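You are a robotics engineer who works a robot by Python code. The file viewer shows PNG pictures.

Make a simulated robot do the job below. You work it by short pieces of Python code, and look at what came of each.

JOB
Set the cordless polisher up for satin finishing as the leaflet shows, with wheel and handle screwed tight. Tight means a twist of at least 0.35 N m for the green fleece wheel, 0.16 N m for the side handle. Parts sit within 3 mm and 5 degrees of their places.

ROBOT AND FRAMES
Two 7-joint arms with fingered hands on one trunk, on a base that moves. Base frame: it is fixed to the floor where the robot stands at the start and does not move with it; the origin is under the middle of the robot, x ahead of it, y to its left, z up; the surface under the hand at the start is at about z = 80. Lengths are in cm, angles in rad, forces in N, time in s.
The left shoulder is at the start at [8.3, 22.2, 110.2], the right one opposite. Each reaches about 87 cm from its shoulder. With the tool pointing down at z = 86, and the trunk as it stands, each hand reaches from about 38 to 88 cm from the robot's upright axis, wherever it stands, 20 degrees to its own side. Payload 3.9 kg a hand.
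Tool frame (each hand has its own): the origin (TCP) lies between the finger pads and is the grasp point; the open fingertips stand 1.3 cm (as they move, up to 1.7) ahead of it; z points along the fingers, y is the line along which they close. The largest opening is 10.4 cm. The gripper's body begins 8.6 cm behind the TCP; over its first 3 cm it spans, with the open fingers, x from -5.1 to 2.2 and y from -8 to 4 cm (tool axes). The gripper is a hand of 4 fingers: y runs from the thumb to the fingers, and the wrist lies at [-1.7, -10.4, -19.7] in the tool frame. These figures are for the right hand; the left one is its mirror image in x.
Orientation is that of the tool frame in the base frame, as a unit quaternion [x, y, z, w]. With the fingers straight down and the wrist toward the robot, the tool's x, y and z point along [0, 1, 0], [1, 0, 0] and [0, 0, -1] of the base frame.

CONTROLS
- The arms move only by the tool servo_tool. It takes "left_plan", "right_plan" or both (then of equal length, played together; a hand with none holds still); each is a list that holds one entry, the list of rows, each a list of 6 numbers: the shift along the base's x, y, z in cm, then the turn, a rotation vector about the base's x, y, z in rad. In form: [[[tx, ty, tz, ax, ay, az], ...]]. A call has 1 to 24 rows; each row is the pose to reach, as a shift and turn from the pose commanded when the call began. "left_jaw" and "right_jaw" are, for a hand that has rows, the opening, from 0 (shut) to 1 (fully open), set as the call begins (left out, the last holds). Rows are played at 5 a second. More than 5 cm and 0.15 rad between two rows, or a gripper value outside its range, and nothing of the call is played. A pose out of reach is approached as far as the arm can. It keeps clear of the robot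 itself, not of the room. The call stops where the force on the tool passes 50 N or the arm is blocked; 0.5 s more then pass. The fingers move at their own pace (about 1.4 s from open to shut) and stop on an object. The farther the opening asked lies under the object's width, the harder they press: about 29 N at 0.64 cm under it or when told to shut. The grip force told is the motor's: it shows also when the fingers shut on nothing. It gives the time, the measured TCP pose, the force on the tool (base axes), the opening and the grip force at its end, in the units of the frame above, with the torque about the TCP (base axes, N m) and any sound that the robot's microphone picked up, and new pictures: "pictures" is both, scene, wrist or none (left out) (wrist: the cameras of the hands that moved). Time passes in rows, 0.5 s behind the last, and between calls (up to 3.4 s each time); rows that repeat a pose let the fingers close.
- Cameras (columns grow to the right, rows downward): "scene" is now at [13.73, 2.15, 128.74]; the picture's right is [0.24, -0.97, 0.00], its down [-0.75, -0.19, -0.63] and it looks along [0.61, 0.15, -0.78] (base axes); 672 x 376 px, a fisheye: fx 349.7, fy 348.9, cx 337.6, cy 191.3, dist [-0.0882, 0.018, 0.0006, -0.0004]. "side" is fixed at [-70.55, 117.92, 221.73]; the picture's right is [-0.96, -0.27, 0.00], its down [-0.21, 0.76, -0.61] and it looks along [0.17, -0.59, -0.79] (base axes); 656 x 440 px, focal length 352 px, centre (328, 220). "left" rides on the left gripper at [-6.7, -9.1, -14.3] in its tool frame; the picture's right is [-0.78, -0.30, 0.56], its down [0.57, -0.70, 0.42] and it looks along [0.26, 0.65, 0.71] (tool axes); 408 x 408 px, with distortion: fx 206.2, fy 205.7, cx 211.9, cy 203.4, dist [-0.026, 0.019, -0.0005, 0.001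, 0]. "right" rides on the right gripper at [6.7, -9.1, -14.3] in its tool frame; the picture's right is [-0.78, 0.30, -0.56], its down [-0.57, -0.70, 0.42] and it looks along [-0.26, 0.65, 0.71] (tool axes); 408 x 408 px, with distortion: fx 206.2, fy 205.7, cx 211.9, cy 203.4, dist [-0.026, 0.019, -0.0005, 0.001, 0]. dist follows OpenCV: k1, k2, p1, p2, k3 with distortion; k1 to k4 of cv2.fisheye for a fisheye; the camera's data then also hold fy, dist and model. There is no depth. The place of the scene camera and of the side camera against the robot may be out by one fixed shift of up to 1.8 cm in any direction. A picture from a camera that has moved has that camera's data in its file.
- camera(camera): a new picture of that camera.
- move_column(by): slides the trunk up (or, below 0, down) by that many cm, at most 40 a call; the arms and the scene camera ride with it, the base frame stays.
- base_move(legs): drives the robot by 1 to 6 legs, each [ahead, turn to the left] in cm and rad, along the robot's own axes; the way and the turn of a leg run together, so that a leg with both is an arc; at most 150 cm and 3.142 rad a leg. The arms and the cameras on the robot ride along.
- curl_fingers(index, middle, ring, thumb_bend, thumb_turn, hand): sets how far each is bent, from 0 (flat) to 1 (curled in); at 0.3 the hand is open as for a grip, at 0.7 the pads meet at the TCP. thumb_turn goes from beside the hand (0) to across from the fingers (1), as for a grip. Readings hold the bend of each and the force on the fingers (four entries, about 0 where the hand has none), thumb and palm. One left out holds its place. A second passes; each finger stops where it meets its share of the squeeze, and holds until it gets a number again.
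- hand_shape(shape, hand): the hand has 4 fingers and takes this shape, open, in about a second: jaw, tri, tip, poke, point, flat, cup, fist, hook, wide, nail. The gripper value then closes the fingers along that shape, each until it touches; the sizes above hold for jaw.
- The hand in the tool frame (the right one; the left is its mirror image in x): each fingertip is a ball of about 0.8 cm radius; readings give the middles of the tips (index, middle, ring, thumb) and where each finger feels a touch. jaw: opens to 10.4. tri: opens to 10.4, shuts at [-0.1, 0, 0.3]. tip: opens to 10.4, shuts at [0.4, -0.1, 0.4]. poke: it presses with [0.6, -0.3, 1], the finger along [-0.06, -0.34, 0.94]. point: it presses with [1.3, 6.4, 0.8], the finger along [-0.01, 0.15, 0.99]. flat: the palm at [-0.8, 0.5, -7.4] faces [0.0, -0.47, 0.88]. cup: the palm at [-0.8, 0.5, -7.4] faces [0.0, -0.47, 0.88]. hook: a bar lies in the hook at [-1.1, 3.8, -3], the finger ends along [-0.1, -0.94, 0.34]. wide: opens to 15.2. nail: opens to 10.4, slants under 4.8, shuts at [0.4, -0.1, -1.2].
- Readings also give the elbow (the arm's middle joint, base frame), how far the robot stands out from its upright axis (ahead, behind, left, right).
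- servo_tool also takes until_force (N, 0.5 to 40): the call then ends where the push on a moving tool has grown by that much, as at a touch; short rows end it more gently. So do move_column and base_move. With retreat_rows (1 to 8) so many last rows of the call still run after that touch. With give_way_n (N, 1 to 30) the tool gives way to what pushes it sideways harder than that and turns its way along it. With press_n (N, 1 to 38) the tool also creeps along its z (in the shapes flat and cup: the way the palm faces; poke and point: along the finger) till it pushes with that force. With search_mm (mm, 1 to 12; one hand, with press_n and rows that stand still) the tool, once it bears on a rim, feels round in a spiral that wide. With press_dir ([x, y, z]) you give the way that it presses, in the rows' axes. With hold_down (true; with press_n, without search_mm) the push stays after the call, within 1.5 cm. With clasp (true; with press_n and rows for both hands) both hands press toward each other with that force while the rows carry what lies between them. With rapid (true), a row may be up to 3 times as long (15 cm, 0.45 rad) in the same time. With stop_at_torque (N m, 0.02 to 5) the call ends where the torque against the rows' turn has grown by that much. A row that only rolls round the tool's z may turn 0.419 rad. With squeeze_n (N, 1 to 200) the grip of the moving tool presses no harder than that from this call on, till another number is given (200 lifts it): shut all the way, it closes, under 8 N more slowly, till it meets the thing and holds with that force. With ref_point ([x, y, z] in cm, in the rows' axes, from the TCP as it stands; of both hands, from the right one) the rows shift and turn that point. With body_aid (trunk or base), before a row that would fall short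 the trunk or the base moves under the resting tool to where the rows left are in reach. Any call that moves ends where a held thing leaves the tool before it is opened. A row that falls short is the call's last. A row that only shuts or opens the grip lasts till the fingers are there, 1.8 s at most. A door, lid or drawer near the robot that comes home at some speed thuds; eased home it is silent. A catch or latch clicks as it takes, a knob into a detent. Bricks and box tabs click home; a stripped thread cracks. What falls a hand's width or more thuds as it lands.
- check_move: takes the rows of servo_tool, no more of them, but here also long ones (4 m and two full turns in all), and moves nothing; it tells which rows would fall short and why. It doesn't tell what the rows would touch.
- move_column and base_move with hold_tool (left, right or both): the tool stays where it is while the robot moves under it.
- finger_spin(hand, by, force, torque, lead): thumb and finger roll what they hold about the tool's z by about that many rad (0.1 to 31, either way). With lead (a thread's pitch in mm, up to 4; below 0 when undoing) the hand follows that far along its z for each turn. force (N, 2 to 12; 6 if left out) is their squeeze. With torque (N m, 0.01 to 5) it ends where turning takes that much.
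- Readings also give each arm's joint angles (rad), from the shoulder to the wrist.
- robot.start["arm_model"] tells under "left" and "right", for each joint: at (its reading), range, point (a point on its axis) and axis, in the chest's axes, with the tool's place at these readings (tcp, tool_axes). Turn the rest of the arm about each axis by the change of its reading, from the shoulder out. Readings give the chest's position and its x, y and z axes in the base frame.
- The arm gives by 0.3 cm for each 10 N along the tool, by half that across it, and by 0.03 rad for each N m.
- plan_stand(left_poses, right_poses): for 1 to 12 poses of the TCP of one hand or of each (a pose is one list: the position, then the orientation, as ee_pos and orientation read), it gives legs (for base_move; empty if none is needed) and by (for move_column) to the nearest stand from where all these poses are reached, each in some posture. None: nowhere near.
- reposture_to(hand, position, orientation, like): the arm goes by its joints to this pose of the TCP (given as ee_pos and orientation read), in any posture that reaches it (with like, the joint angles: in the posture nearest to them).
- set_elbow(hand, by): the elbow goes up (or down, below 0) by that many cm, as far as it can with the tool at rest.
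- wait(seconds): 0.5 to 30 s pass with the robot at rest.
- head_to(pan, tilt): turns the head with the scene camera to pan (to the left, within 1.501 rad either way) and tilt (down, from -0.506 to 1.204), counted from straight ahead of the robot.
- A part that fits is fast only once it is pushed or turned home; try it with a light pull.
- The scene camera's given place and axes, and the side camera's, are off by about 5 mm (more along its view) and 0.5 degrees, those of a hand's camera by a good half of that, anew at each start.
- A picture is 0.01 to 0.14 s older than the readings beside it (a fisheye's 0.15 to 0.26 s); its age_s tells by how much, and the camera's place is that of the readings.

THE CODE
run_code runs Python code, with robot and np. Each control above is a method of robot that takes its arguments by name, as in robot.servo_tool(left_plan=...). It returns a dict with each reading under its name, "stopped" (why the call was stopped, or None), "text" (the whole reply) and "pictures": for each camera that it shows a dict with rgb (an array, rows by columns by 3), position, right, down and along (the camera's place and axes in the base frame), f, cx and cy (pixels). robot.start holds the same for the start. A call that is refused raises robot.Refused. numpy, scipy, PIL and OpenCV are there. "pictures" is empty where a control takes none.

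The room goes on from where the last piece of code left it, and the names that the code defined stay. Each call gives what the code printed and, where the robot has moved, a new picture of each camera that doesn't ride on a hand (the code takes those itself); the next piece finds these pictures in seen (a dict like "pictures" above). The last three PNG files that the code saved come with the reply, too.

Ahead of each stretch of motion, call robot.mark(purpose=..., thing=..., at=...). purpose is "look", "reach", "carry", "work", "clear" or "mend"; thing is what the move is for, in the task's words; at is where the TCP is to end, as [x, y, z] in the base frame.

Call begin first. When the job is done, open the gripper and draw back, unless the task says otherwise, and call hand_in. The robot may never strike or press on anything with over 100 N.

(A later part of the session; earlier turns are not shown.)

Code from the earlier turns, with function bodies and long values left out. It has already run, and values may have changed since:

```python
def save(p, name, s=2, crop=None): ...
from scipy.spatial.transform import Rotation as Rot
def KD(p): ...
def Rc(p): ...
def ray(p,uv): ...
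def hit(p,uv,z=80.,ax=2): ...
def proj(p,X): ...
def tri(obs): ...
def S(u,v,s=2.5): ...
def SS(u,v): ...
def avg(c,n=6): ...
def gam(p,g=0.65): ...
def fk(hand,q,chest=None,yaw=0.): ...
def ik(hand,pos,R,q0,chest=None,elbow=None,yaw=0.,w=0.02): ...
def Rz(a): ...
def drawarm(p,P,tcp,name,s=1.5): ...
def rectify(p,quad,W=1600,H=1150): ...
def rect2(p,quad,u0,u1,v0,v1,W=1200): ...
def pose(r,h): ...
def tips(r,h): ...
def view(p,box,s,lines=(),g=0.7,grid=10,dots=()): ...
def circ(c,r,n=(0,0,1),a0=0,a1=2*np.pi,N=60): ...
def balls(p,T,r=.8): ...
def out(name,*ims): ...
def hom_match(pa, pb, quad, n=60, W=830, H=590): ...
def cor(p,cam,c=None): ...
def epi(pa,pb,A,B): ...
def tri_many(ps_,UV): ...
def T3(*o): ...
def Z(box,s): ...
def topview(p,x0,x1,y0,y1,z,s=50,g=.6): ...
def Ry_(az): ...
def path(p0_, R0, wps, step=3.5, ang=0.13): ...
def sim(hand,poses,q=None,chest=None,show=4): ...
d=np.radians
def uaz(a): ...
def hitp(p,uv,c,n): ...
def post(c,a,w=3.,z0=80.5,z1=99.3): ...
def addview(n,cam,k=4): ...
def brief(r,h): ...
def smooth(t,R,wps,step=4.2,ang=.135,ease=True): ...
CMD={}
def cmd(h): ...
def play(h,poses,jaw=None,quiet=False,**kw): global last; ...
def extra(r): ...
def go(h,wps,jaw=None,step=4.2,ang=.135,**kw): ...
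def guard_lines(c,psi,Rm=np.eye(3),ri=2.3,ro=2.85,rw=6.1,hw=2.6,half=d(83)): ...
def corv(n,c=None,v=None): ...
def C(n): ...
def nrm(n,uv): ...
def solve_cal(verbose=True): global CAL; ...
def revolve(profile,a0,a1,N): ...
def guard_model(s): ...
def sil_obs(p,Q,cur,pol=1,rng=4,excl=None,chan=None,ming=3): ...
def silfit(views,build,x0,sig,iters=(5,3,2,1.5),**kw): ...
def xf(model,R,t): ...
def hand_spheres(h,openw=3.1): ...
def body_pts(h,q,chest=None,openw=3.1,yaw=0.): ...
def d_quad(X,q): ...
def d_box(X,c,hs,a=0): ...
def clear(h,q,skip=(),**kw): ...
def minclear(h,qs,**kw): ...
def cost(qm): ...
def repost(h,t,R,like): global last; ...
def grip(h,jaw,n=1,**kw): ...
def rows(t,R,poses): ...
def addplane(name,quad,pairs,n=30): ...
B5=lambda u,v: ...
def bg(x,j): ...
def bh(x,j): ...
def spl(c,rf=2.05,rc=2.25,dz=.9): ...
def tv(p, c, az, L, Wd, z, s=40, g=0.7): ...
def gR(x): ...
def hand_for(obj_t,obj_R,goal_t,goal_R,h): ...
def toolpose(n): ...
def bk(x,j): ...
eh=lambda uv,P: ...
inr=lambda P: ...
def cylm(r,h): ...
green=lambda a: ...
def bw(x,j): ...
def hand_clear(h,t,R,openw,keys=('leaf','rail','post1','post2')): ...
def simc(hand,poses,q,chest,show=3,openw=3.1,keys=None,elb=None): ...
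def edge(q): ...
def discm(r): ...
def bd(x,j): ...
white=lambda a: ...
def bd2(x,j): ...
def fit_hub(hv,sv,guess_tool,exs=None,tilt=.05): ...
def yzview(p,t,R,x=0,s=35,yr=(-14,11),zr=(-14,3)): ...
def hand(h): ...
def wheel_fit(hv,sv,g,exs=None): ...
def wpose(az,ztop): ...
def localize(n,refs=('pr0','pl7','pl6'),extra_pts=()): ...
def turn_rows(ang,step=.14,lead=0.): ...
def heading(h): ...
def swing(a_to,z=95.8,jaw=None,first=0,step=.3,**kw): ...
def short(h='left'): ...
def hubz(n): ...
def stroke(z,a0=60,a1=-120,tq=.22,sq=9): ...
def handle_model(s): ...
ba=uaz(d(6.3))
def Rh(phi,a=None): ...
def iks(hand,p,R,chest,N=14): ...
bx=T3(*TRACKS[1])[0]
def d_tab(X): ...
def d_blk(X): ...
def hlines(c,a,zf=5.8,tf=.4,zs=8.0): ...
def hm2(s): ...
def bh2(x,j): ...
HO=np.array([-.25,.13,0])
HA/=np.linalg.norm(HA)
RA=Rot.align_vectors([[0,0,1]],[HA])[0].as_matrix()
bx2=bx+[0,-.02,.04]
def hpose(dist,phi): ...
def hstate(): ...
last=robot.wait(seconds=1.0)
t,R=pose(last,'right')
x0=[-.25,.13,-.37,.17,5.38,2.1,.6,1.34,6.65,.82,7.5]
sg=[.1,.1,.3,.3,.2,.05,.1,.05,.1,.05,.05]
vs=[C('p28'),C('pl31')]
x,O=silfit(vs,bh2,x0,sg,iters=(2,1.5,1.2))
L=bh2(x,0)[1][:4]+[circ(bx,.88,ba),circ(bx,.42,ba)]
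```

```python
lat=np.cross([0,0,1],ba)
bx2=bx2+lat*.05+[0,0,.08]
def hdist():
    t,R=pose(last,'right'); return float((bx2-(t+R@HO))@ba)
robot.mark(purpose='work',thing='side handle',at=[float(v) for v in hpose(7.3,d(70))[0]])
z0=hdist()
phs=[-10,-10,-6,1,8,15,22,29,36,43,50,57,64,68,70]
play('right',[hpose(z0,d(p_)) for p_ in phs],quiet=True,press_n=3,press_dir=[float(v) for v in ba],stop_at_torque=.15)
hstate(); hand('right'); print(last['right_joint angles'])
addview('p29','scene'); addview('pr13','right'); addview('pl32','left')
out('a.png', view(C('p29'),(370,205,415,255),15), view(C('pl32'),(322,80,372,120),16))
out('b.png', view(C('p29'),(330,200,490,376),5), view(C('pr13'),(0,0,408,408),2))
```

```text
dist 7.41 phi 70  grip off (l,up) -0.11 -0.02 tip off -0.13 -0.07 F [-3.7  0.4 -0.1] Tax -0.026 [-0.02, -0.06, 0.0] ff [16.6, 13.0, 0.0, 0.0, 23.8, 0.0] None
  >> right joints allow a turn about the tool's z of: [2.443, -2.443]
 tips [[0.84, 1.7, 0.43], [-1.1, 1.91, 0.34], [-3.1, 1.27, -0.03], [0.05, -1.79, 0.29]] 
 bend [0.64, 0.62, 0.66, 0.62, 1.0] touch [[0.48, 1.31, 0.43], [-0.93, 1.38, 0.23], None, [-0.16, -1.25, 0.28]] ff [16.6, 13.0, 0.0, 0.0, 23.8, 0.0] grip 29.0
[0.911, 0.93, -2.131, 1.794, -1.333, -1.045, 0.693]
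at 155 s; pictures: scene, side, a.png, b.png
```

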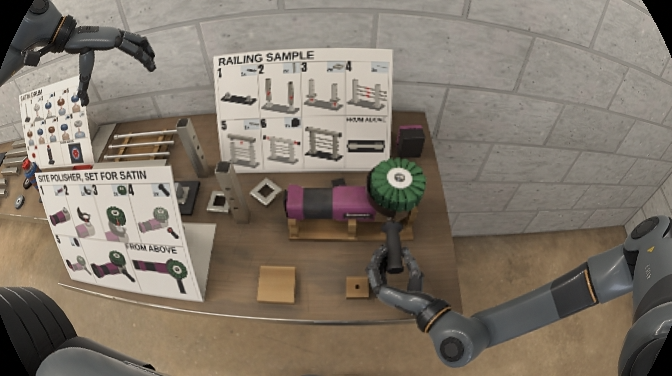

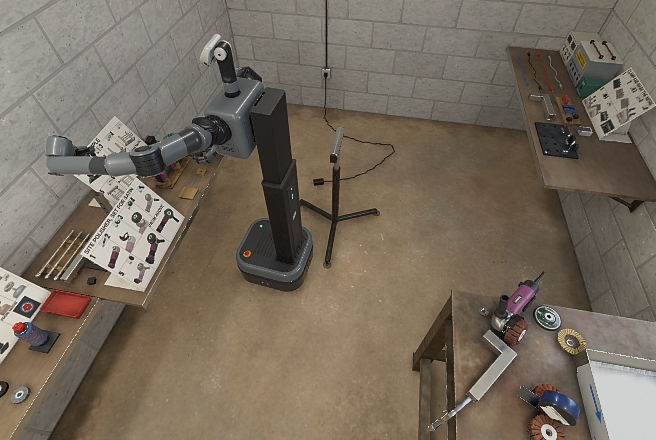

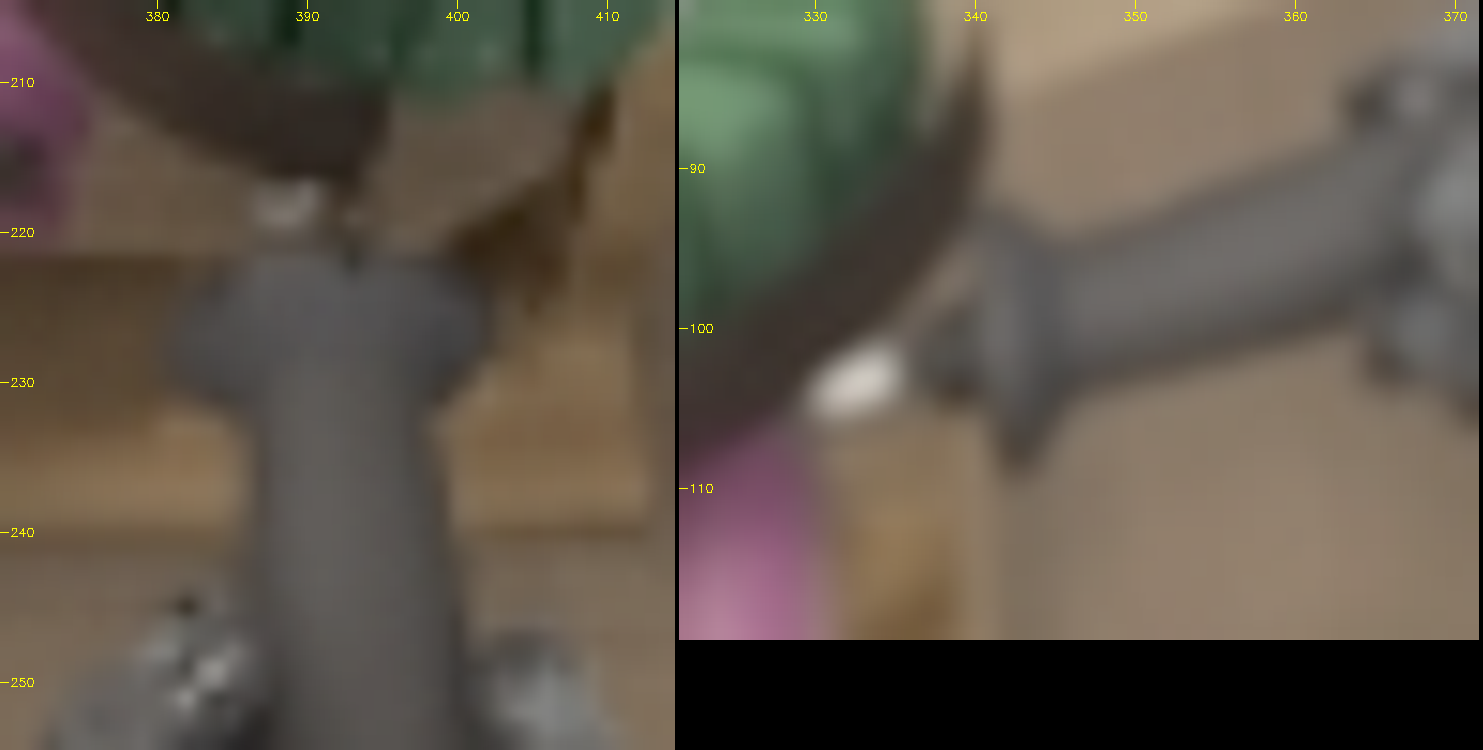

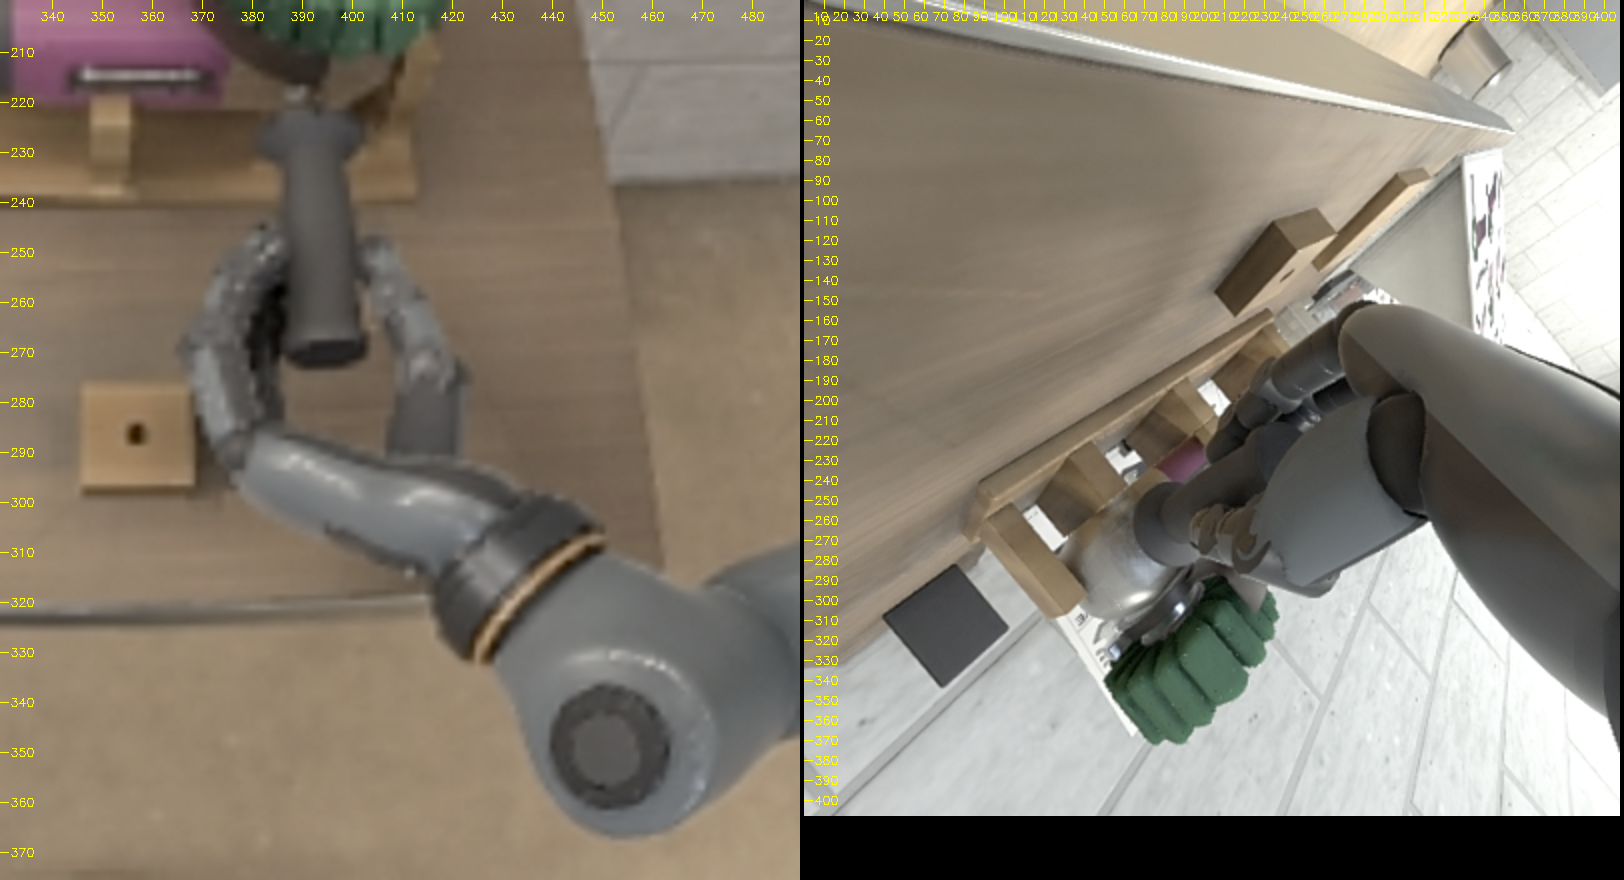

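```python
t,R=cmd('right'); print(t,pose(last,'right')[0])
play('right',[(t-ba*k,R) for k in (.08,.16,.24,.3,.3,.3)],quiet=True,until_force=7)
hstate(); print(last.get('right_mean force'))
addview('pl33','left'); addview('p30','scene')
out('a.png', view(C('p30'),(370,205,415,255),15), view(C('pl33'),(322,80,372,120),16))
```

```text
[42.42 -7.63 87.32] [42.57 -7.72 87.3 ]
dist 7.44 phi 70  grip off (l,up) -0.10 -0.01 tip off -0.12 -0.05 F [ 0.6 -1.1 -0.4] Tax -0.004 [0.0, -0.04, -0.03] ff [16.5, 11.7, 0.1, 0.1, 24.0, 0.1] None
  >> right joints allow a turn about the tool's z of: [2.443, -2.094]
[1.07, -0.98, -0.39]
at 157 s; pictures: scene, side, a.png
```

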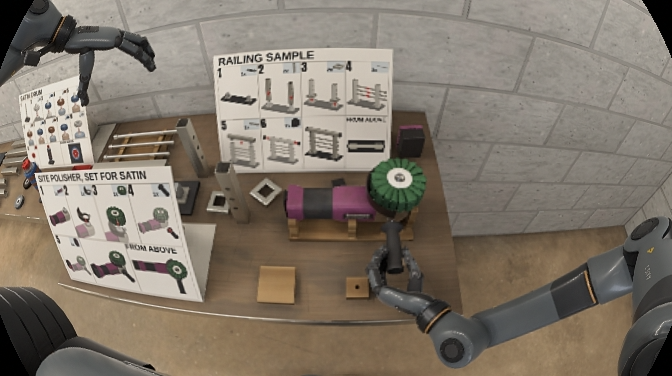

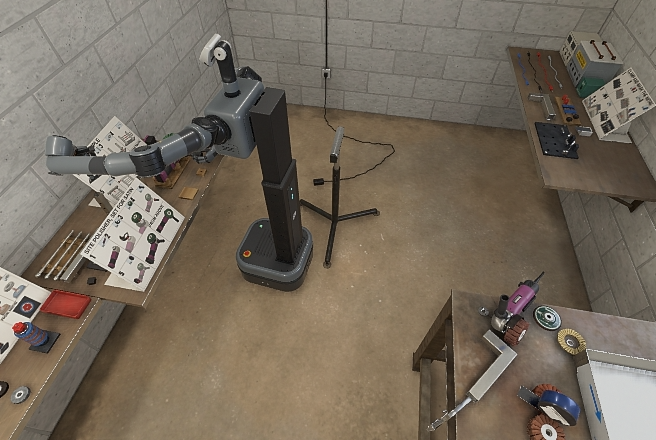

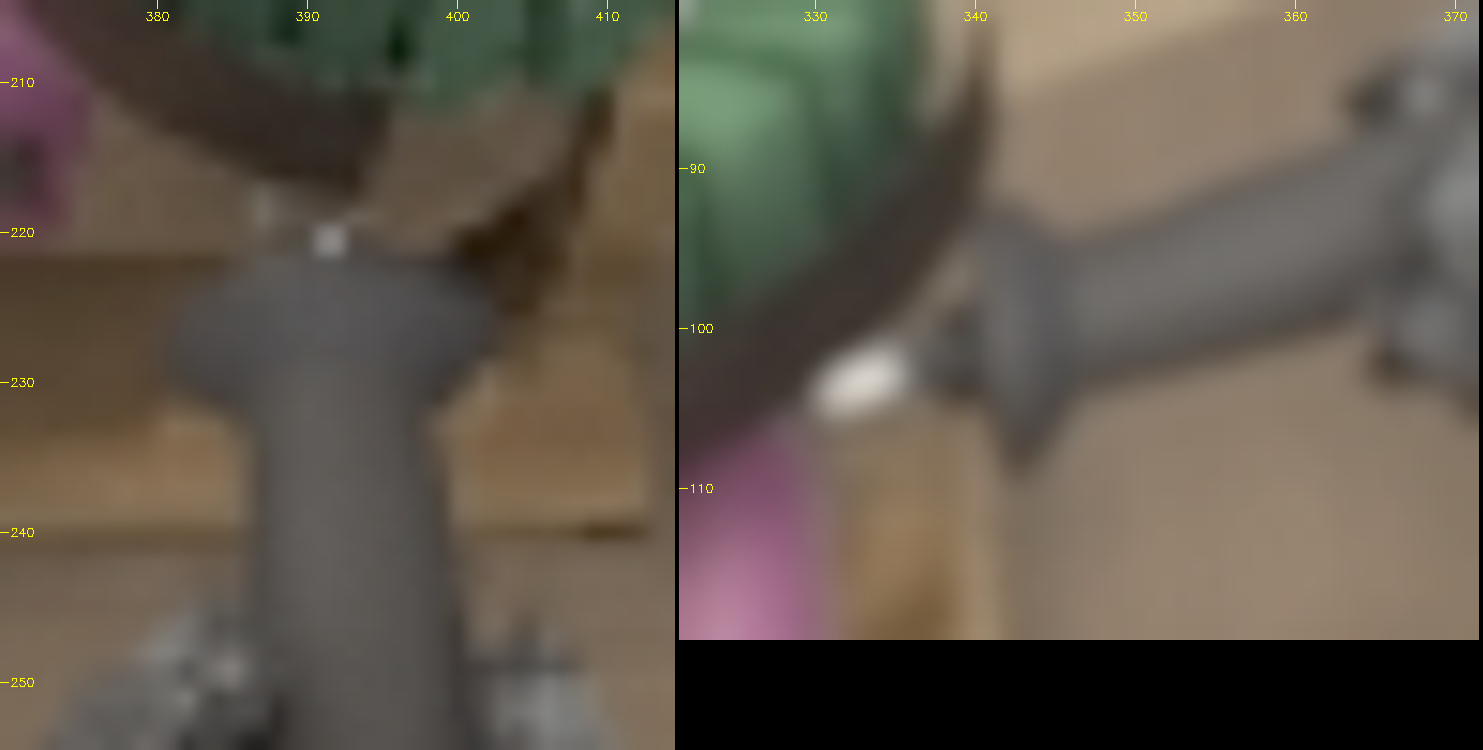

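```python
t,R=pose(last,'right'); print(t,CMD.get('right'))
last=robot.servo_tool(right_plan=[[[float(v) for v in np.r_[-ba*k,0,0,0]] for k in (.08,.16,.16,.16,.16)]],until_force=4); CMD.pop('right',None)
hstate(); print(last.get('right_mean force'))
```

```text
[42.54 -7.71 87.31] (array([42.12, -7.66, 87.32]), array([[ 0.02, -0.1 ,  0.99],
       [-0.34,  0.93,  0.1 ],
       [-0.94, -0.34, -0.02]]))
dist 7.45 phi 70  grip off (l,up) -0.12 0.07 tip off -0.13 0.02 F [ 1.9 -0.  -2.9] Tax -0.010 [-0.01, 0.0, 0.0] ff [17.8, 12.1, 0.0, 0.1, 23.0, 0.0] stopped in row 3 (right hand): the force on the tool changed by as much as was asked; the commanded pose now lies on the row's line, as far along as the tool got
  >> right joints allow a turn about the tool's z of: [2.443, -2.094]
  >> stopped in row 3 (right hand): the force on the tool changed by as much as was asked; the commanded pose now lies on the row's line, as far along as the tool got
None
at 158 s; pictures: scene, side
```

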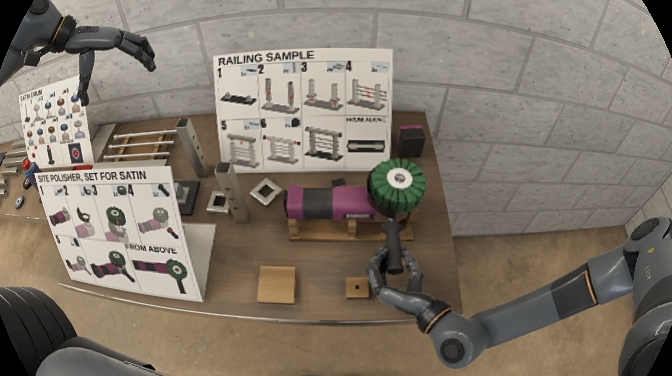

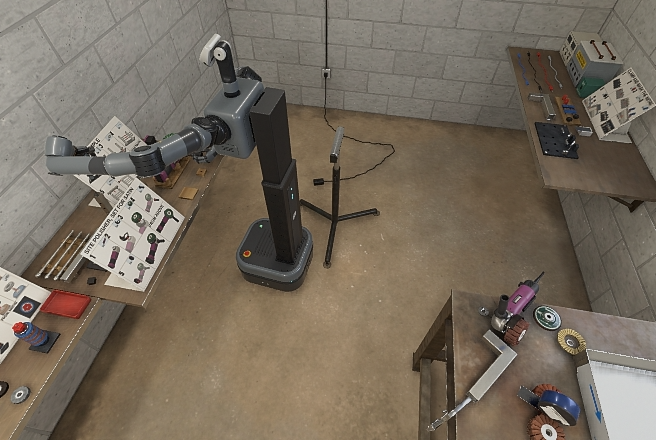

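```python
last=robot.servo_tool(right_plan=[[[float(v) for v in np.r_[-ba*k+[0,0,-.3*k],0,0,0]] for k in (.08,.16,.2,.2,.2,.2)]],until_force=5); CMD.pop('right',None)
hstate(); print(last.get('right_mean force'))
addview('pl34','left'); addview('p31','scene')
out('a.png', view(C('p31'),(370,205,415,255),15), view(C('pl34'),(322,80,372,120),16))
```

```text
dist 7.44 phi 70  grip off (l,up) -0.11 0.04 tip off -0.13 0.00 F [ 0.2 -0.6  1.8] Tax 0.008 [0.01, -0.02, -0.03] ff [16.6, 12.3, 0.1, 0.0, 23.3, 0.0] stopped in row 4 (right hand): the force on the tool changed by as much as was asked; the commanded pose now lies on the row's line, as far along as the tool got
  >> right joints allow a turn about the tool's z of: [2.443, -2.094]
  >> stopped in row 4 (right hand): the force on the tool changed by as much as was asked; the commanded pose now lies on the row's line, as far along as the tool got
None
at 159 s; pictures: scene, side, a.png
```

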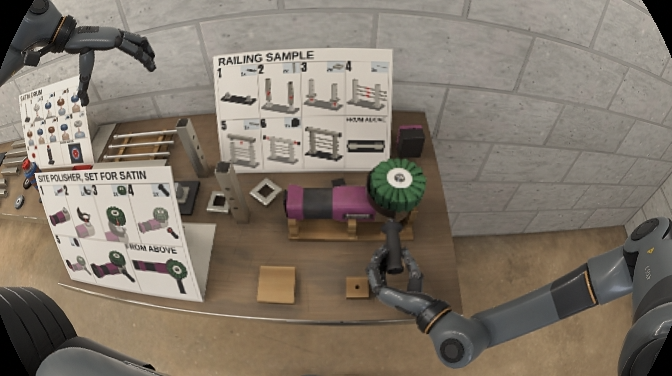

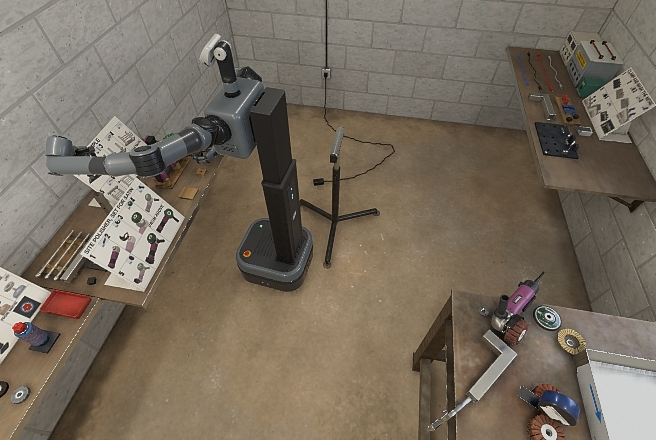

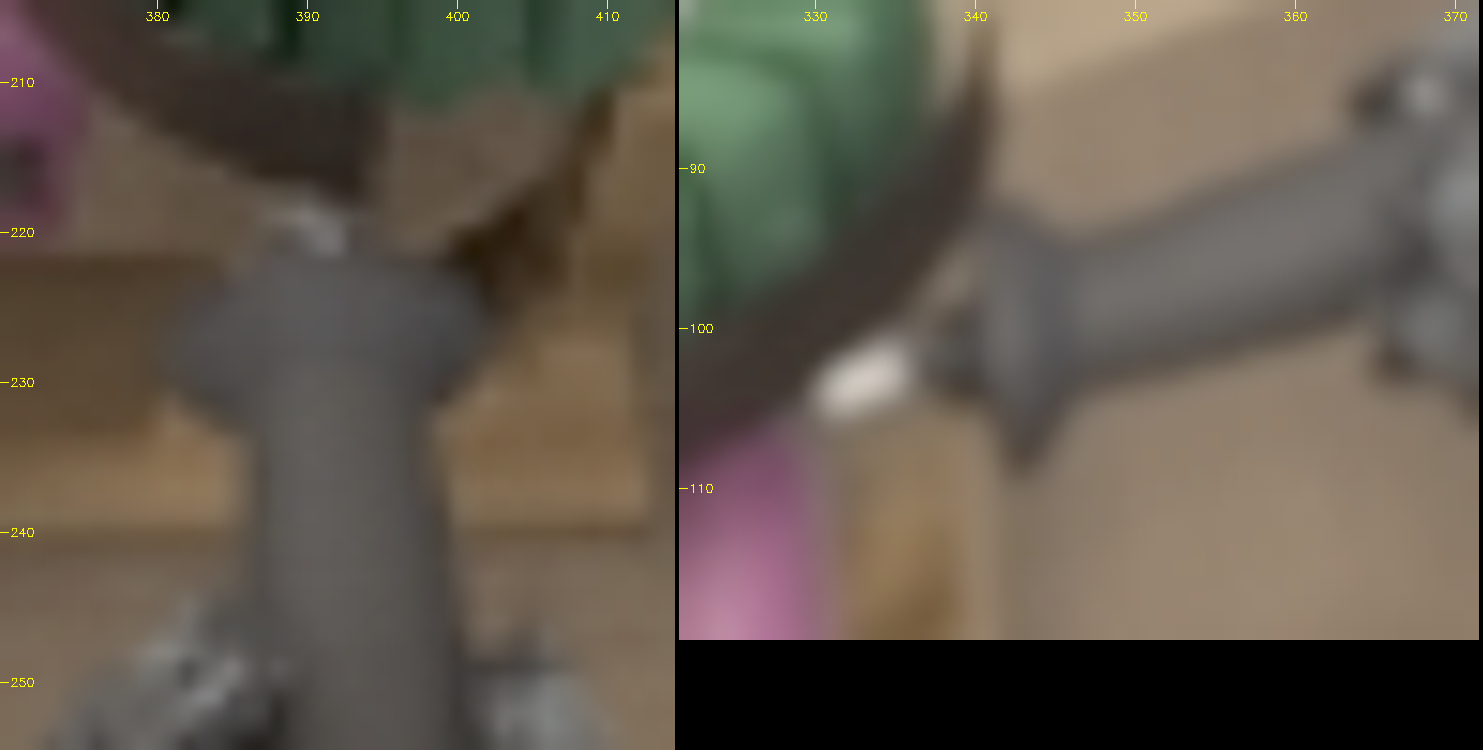

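```python
t27,R27=hpose(9.8,d(-10))
def sph(c,r,p):
    n=c-np.array(p['position']); return circ(c,r,n/np.linalg.norm(n))
p=C('p27'); t27=np.array([40.18,-7.69,87.39]); R27=Rh(d(-10))
Hs=hand_spheres('right',2.0); X=Hs[:,:3]@R27.T+t27
L=[sph(X[i],Hs[i,3],p) for i in (21,22,23,24,25,26,27)]
out('a.png',view(p,(350,270,490,376),10,L))
p=C('p25')
out('b.png',view(C('p2'),(400,230,520,340),6),view(C('p31'),(400,250,520,376),6),view(C('p26'),(420,250,500,340),6))
for uv in [(462,315.5)]: print(hit(C('p26'),uv,80.3))
```

```text
[ 32.34 -23.23  80.3 ]
at 159 s; pictures: a.png, b.png
```

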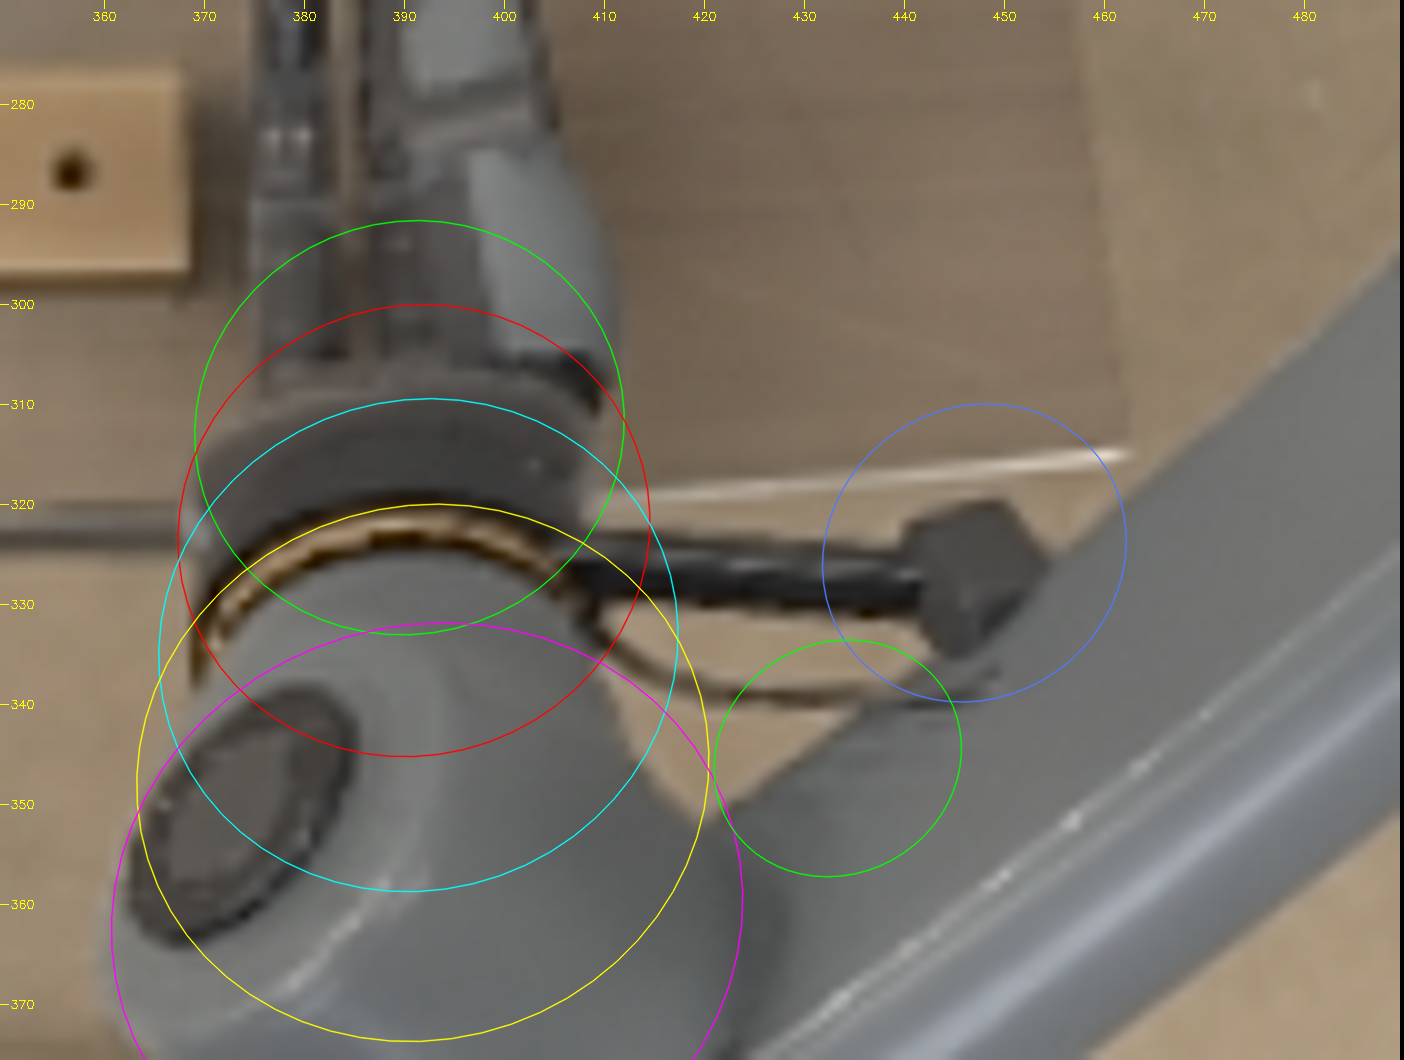

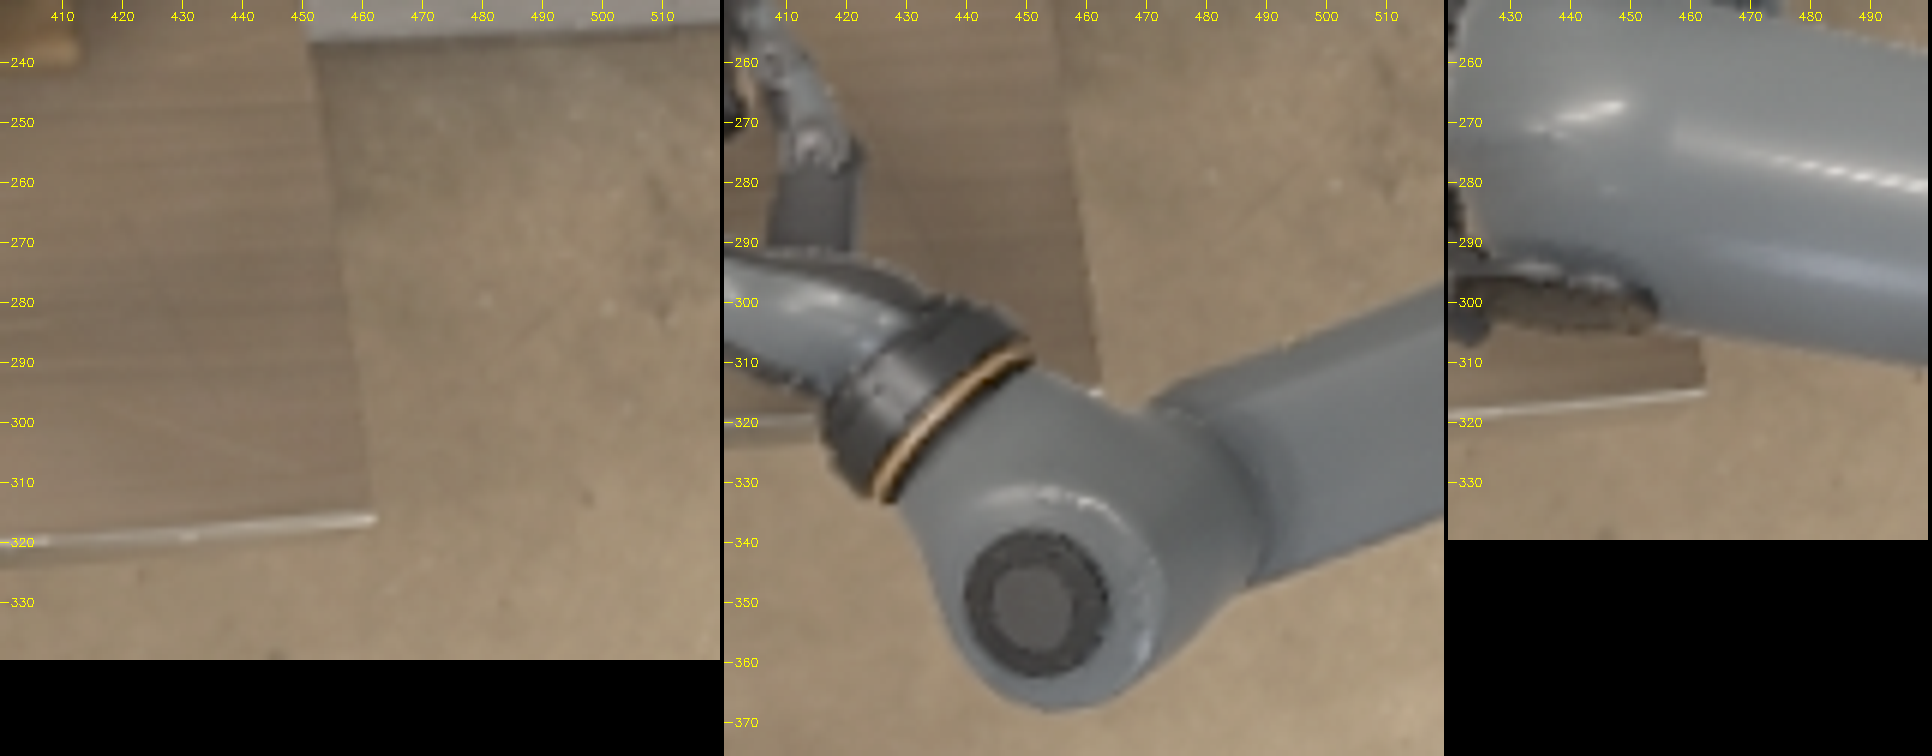

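```python
E0=hit(C('p26'),(462,314.8),80.3); E1=hit(C('p26'),(300,321),80.3); print(E0,E1,hit(C('p27'),(368,320.6),80.3))
bx3=bx2-lat*.06+[0,0,.02]
HP=bx3-ba*9.2
def hphi():
    y=cmd('right')[1][:,1]; return float(np.arctan2(y@lat,-y[2])%(2*np.pi) if y@lat>=0 or y[2]>0 else np.arctan2(y@lat,-y[2]))
def hswing(ph_to,jaw=None,first=1,step=.3,pos=None,**kw):
    t,R=cmd('right'); a=hphi(); c=HP if pos is None else pos
    poses=[(t,R)]*first
    if np.linalg.norm(c-t)>.03 or Rot.from_matrix(R@Rh(a).T).magnitude()>.002:
        n=int(np.ceil(np.linalg.norm(c-t)/.7)); n=max(n,1)
        poses+=[(t+(c-t)*k/n,Rh(a+np.sign(ph_to-a)*.11*k)) for k in range(1,n+1)]; a=a+np.sign(ph_to-a)*.11*n
    n=int(np.ceil(abs(ph_to-a)/step))+1; w=np.ones(n); w[0]=.6; w[-1]=.5; u=np.cumsum(w)/w.sum()
    poses+=[(c,Rh(a+(ph_to-a)*k)) for k in u]
    return play('right',poses,jaw,quiet=True,**kw)
def hs():
    print('t %.0f phi %.0f'%(last['clock'],np.degrees(hphi())),'pos',last['right_ee_pos'],'F',np.round([np.array(last['right_force'])@v for v in (ba,lat,[0,0,1])],1),'Tax %.3f'%(np.array(last['right_wrist_torque'])@ba),'open',last['right_opening'],'ff',last['right_finger forces'],'elb',last['right_elbow'],last['stopped'] or '')
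    for l in last['text'].split('\n'):
        if any(w in l for w in ('sound','heard','reach','short')): print('  >>',l)
robot.mark(purpose='work',thing='side handle',at=[float(v) for v in HP])
hswing(d(5),jaw=.40); hs()
addview('pl35','left'); addview('p32','scene')
out('a.png', view(C('p32'),(350,205,430,300),8), view(C('pl35'),(310,60,408,150),9))
t,R=cmd('right')
print(robot.check_move(right_plan=[rows(t,R,[(HP,Rh(d(p_))) for p_ in range(20,161,14)])])['text'])
```

```text
[ 32.5  -23.23  80.3 ] [29.37  9.41 80.3 ] [30.77 -3.8  80.3 ]
t 162 phi 5 pos [40.66, -7.61, 87.35] F [-0.8  0.5  0.3] Tax -0.038 open 4.17 ff [0.1, 0.0, 0.1, 0.0, 0.0, 0.1] elb [30.23, -36.6, 116.82] 
every row is in reach
right fingertips at the last pose, as now bent (base frame): [[40.9, -5.8, 89.9], [41.1, -7.6, 90.6], [40.9, -9.7, 91.2], [41.1, -8.6, 84.6]]
at 162 s; pictures: scene, side, a.png
```

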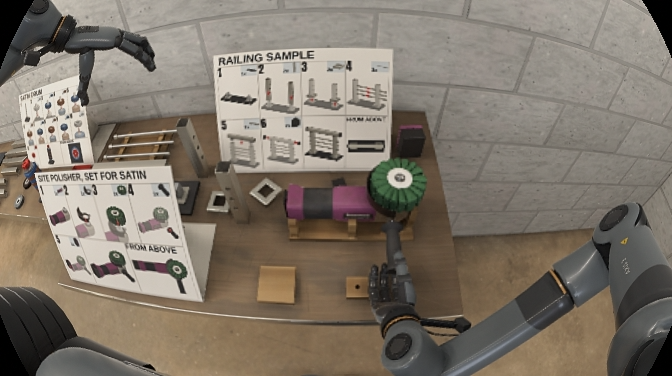

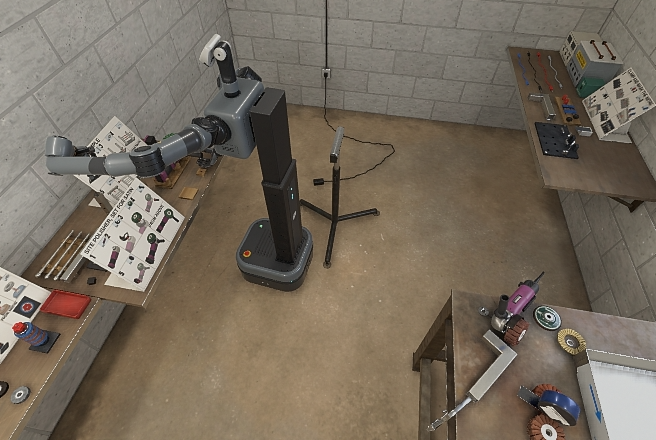

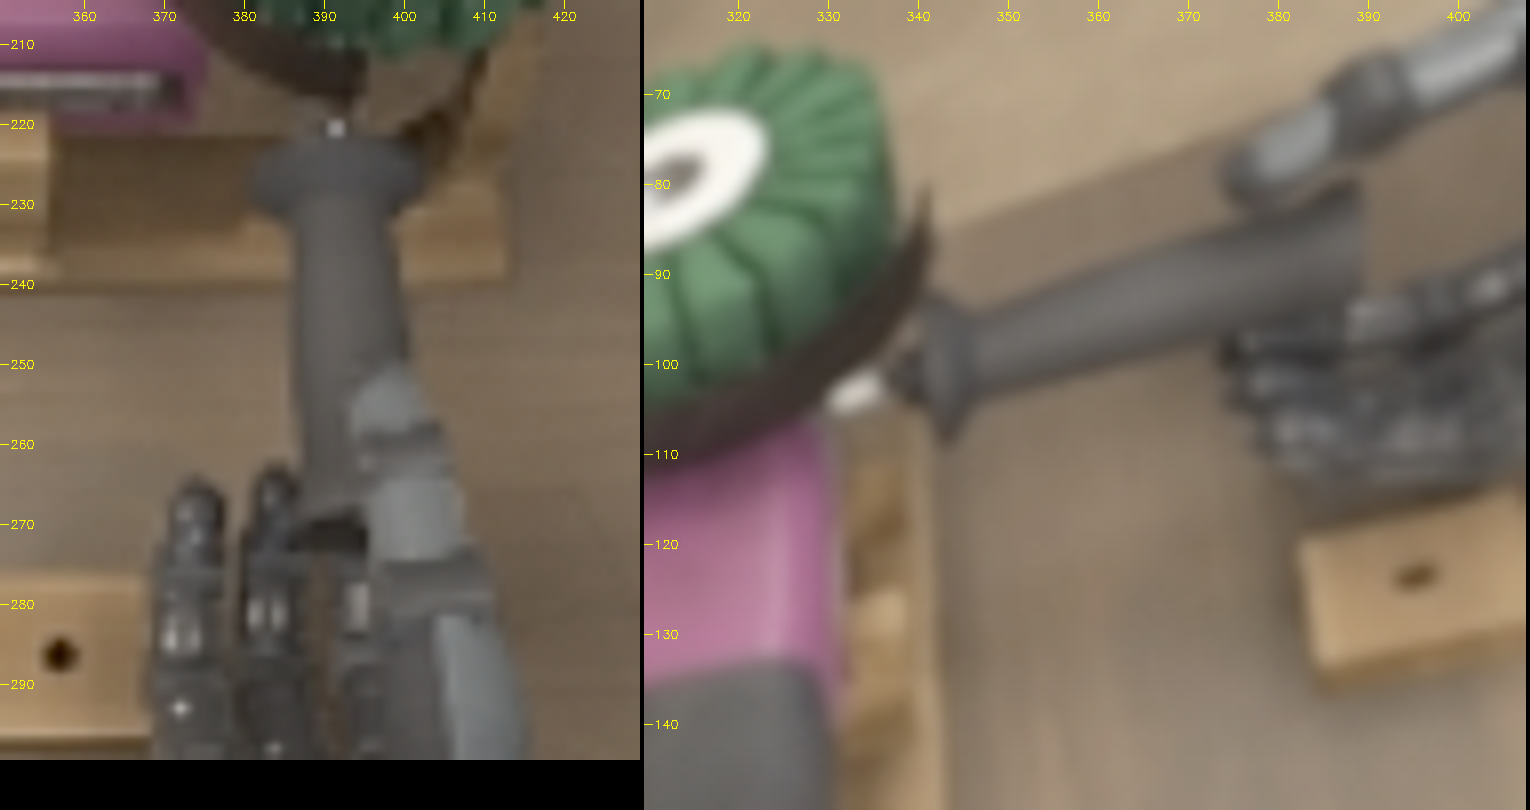

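```python
grip('right',0.,quiet=True,squeeze_n=9); hs(); print(last.get('right_touch'))
hswing(d(160),first=0,step=.25,stop_at_torque=.12); hs(); print(last.get('right_touch'),last['right_joint angles'])
addview('pl36','left'); addview('p33','scene')
out('a.png', view(C('p33'),(350,205,480,376),5), view(C('pl36'),(310,60,408,150),9))
```

```text
t 164 phi 5 pos [40.68, -7.63, 87.34] F [-0.4  0.2 -0.7] Tax -0.006 open 2.02 ff [4.2, 1.6, 0.1, 0.0, 4.6, 0.0] elb [30.23, -36.6, 116.82] 
[[0.48, 1.31, 0.42], [-0.74, 1.14, 0.36], None, [-0.01, -1.49, 0.23]]
t 167 phi 160 pos [40.57, -7.48, 87.56] F [0.6 2.6 2.9] Tax -0.034 open 1.93 ff [8.3, 3.5, 0.0, 0.1, 7.3, 0.1] elb [20.3, -35.15, 106.11] 
[[0.44, 1.39, 0.54], [-0.84, 1.24, 0.43], None, [0.0, -1.42, 0.33]] [0.445, 0.581, -1.758, 1.152, -1.754, -1.806, 2.243]
at 167 s; pictures: scene, side, a.png
```

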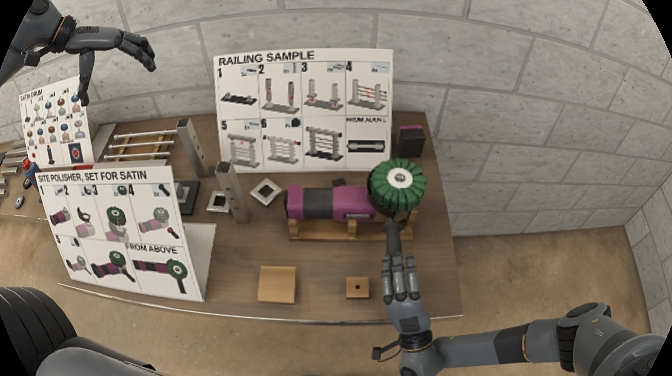

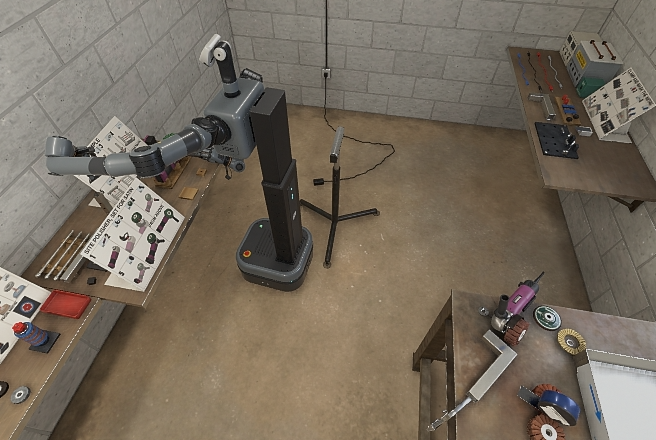

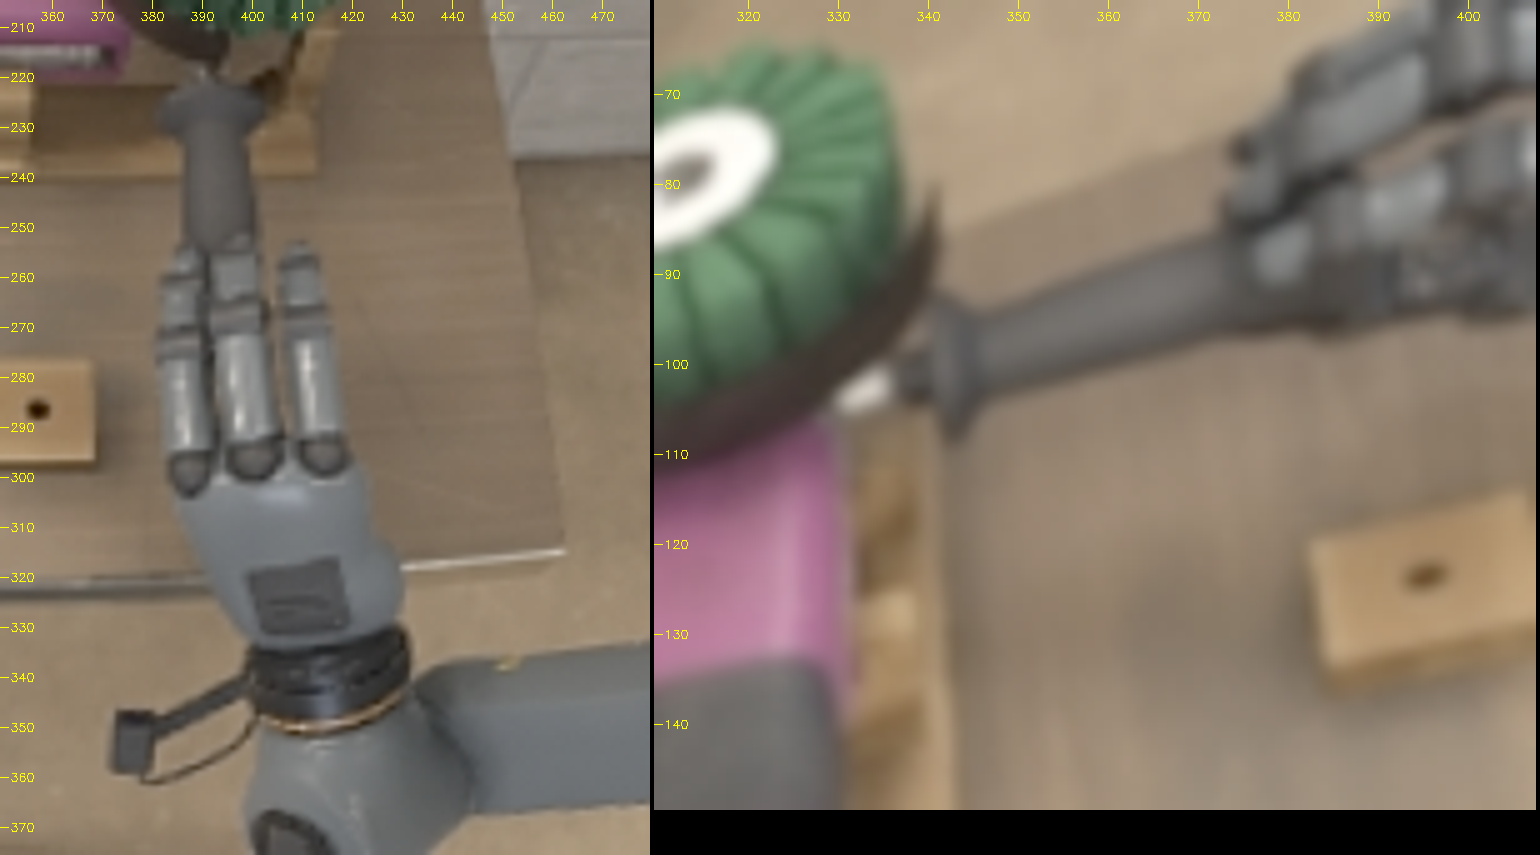

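```python
def flange_u():
    p=avg('left',3); g=p['rgb'].astype(float)
    return p
def hstroke(a0=5,a1=160,tq=.12):
    hswing(d(a0),jaw=.38); 
    if last['stopped']: hs(); return False
    grip('right',0.,quiet=True,squeeze_n=9)
    hswing(d(a1),first=0,step=.25,stop_at_torque=tq); hs()
    return not last['stopped']
IM=[view(C('pl36'),(325,85,360,115),10)]
for i in range(3):
    ok=hstroke()
    IM.append(view(avg('left',3),(325,85,360,115),10))
    if not ok: break
out('a.png',*IM)
```

```text
t 175 phi 160 pos [40.82, -7.49, 87.45] F [ 1.8  5.5 -0.3] Tax -0.014 open 2.06 ff [8.4, 2.6, 0.1, 0.0, 7.4, 0.1] elb [19.41, -35.08, 105.7] 
t 183 phi 160 pos [40.88, -7.62, 87.34] F [1.  4.9 0.6] Tax -0.044 open 1.96 ff [6.6, 3.1, 0.0, 0.0, 8.0, 0.0] elb [18.62, -35.08, 105.44] 
t 192 phi 160 pos [40.72, -7.5, 87.56] F [ 2.4  5.2 -2.1] Tax 0.001 open 1.86 ff [7.9, 2.0, 0.0, 0.1, 8.6, 0.0] elb [18.01, -35.55, 105.49]
at 192 s; pictures: scene, side, a.png
```

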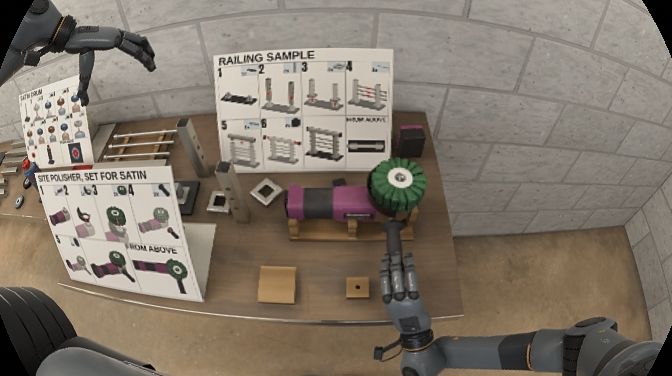

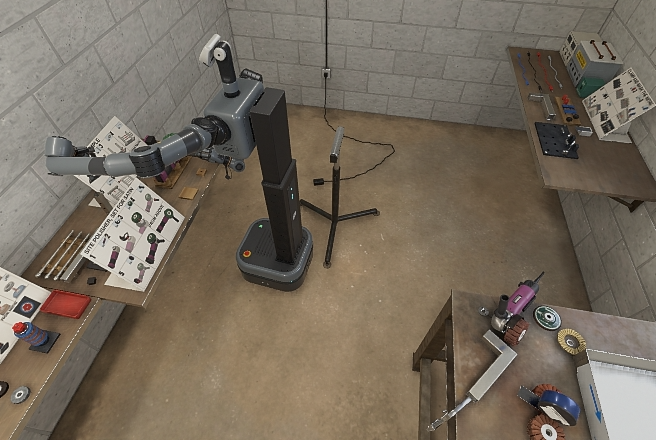

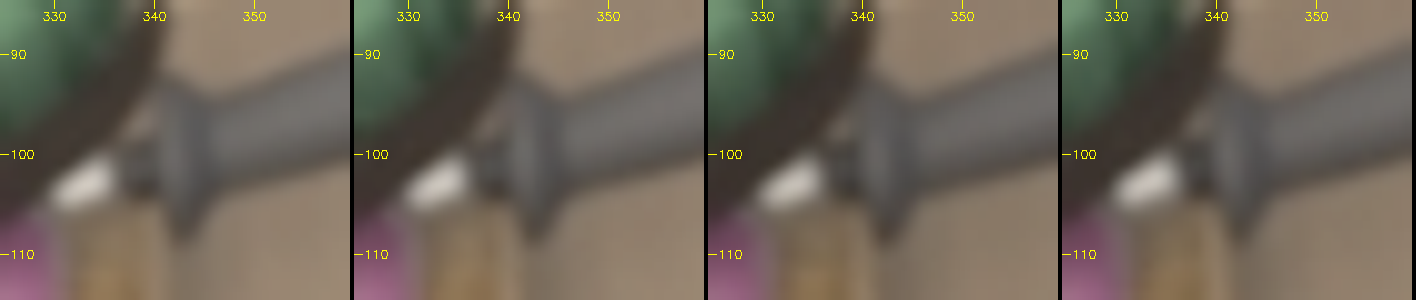

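```python
HP=HP+lat*.08+ba*.15
IM=[IM[0],IM[-1]]
for i in range(3):
    ok=hstroke()
    IM.append(view(avg('left',3),(325,85,360,115),10))
    if not ok: break
out('a.png',*IM); extra(last)
```

```text
t 201 phi 160 pos [41.01, -7.44, 87.45] F [0.9 0.6 0.2] Tax -0.002 open 1.98 ff [5.9, 2.6, 0.0, 0.1, 8.1, 0.0] elb [17.23, -35.87, 105.19] 
t 209 phi 160 pos [40.93, -7.5, 87.48] F [0.5 0.5 0. ] Tax -0.020 open 1.9 ff [6.9, 2.3, 0.0, 0.0, 10.1, 0.0] elb [16.71, -35.88, 105.15] 
t 217 phi 160 pos [40.87, -7.57, 87.47] F [-0.2 -2.3 -1.1] Tax -0.025 open 2.24 ff [3.5, 2.3, 0.1, 0.0, 8.4, 0.0] elb [16.1, -35.72, 105.09] 
  >> right joints allow a turn about the tool's z of: [0.873, -5.061]
at 217 s; pictures: scene, side, a.png
```

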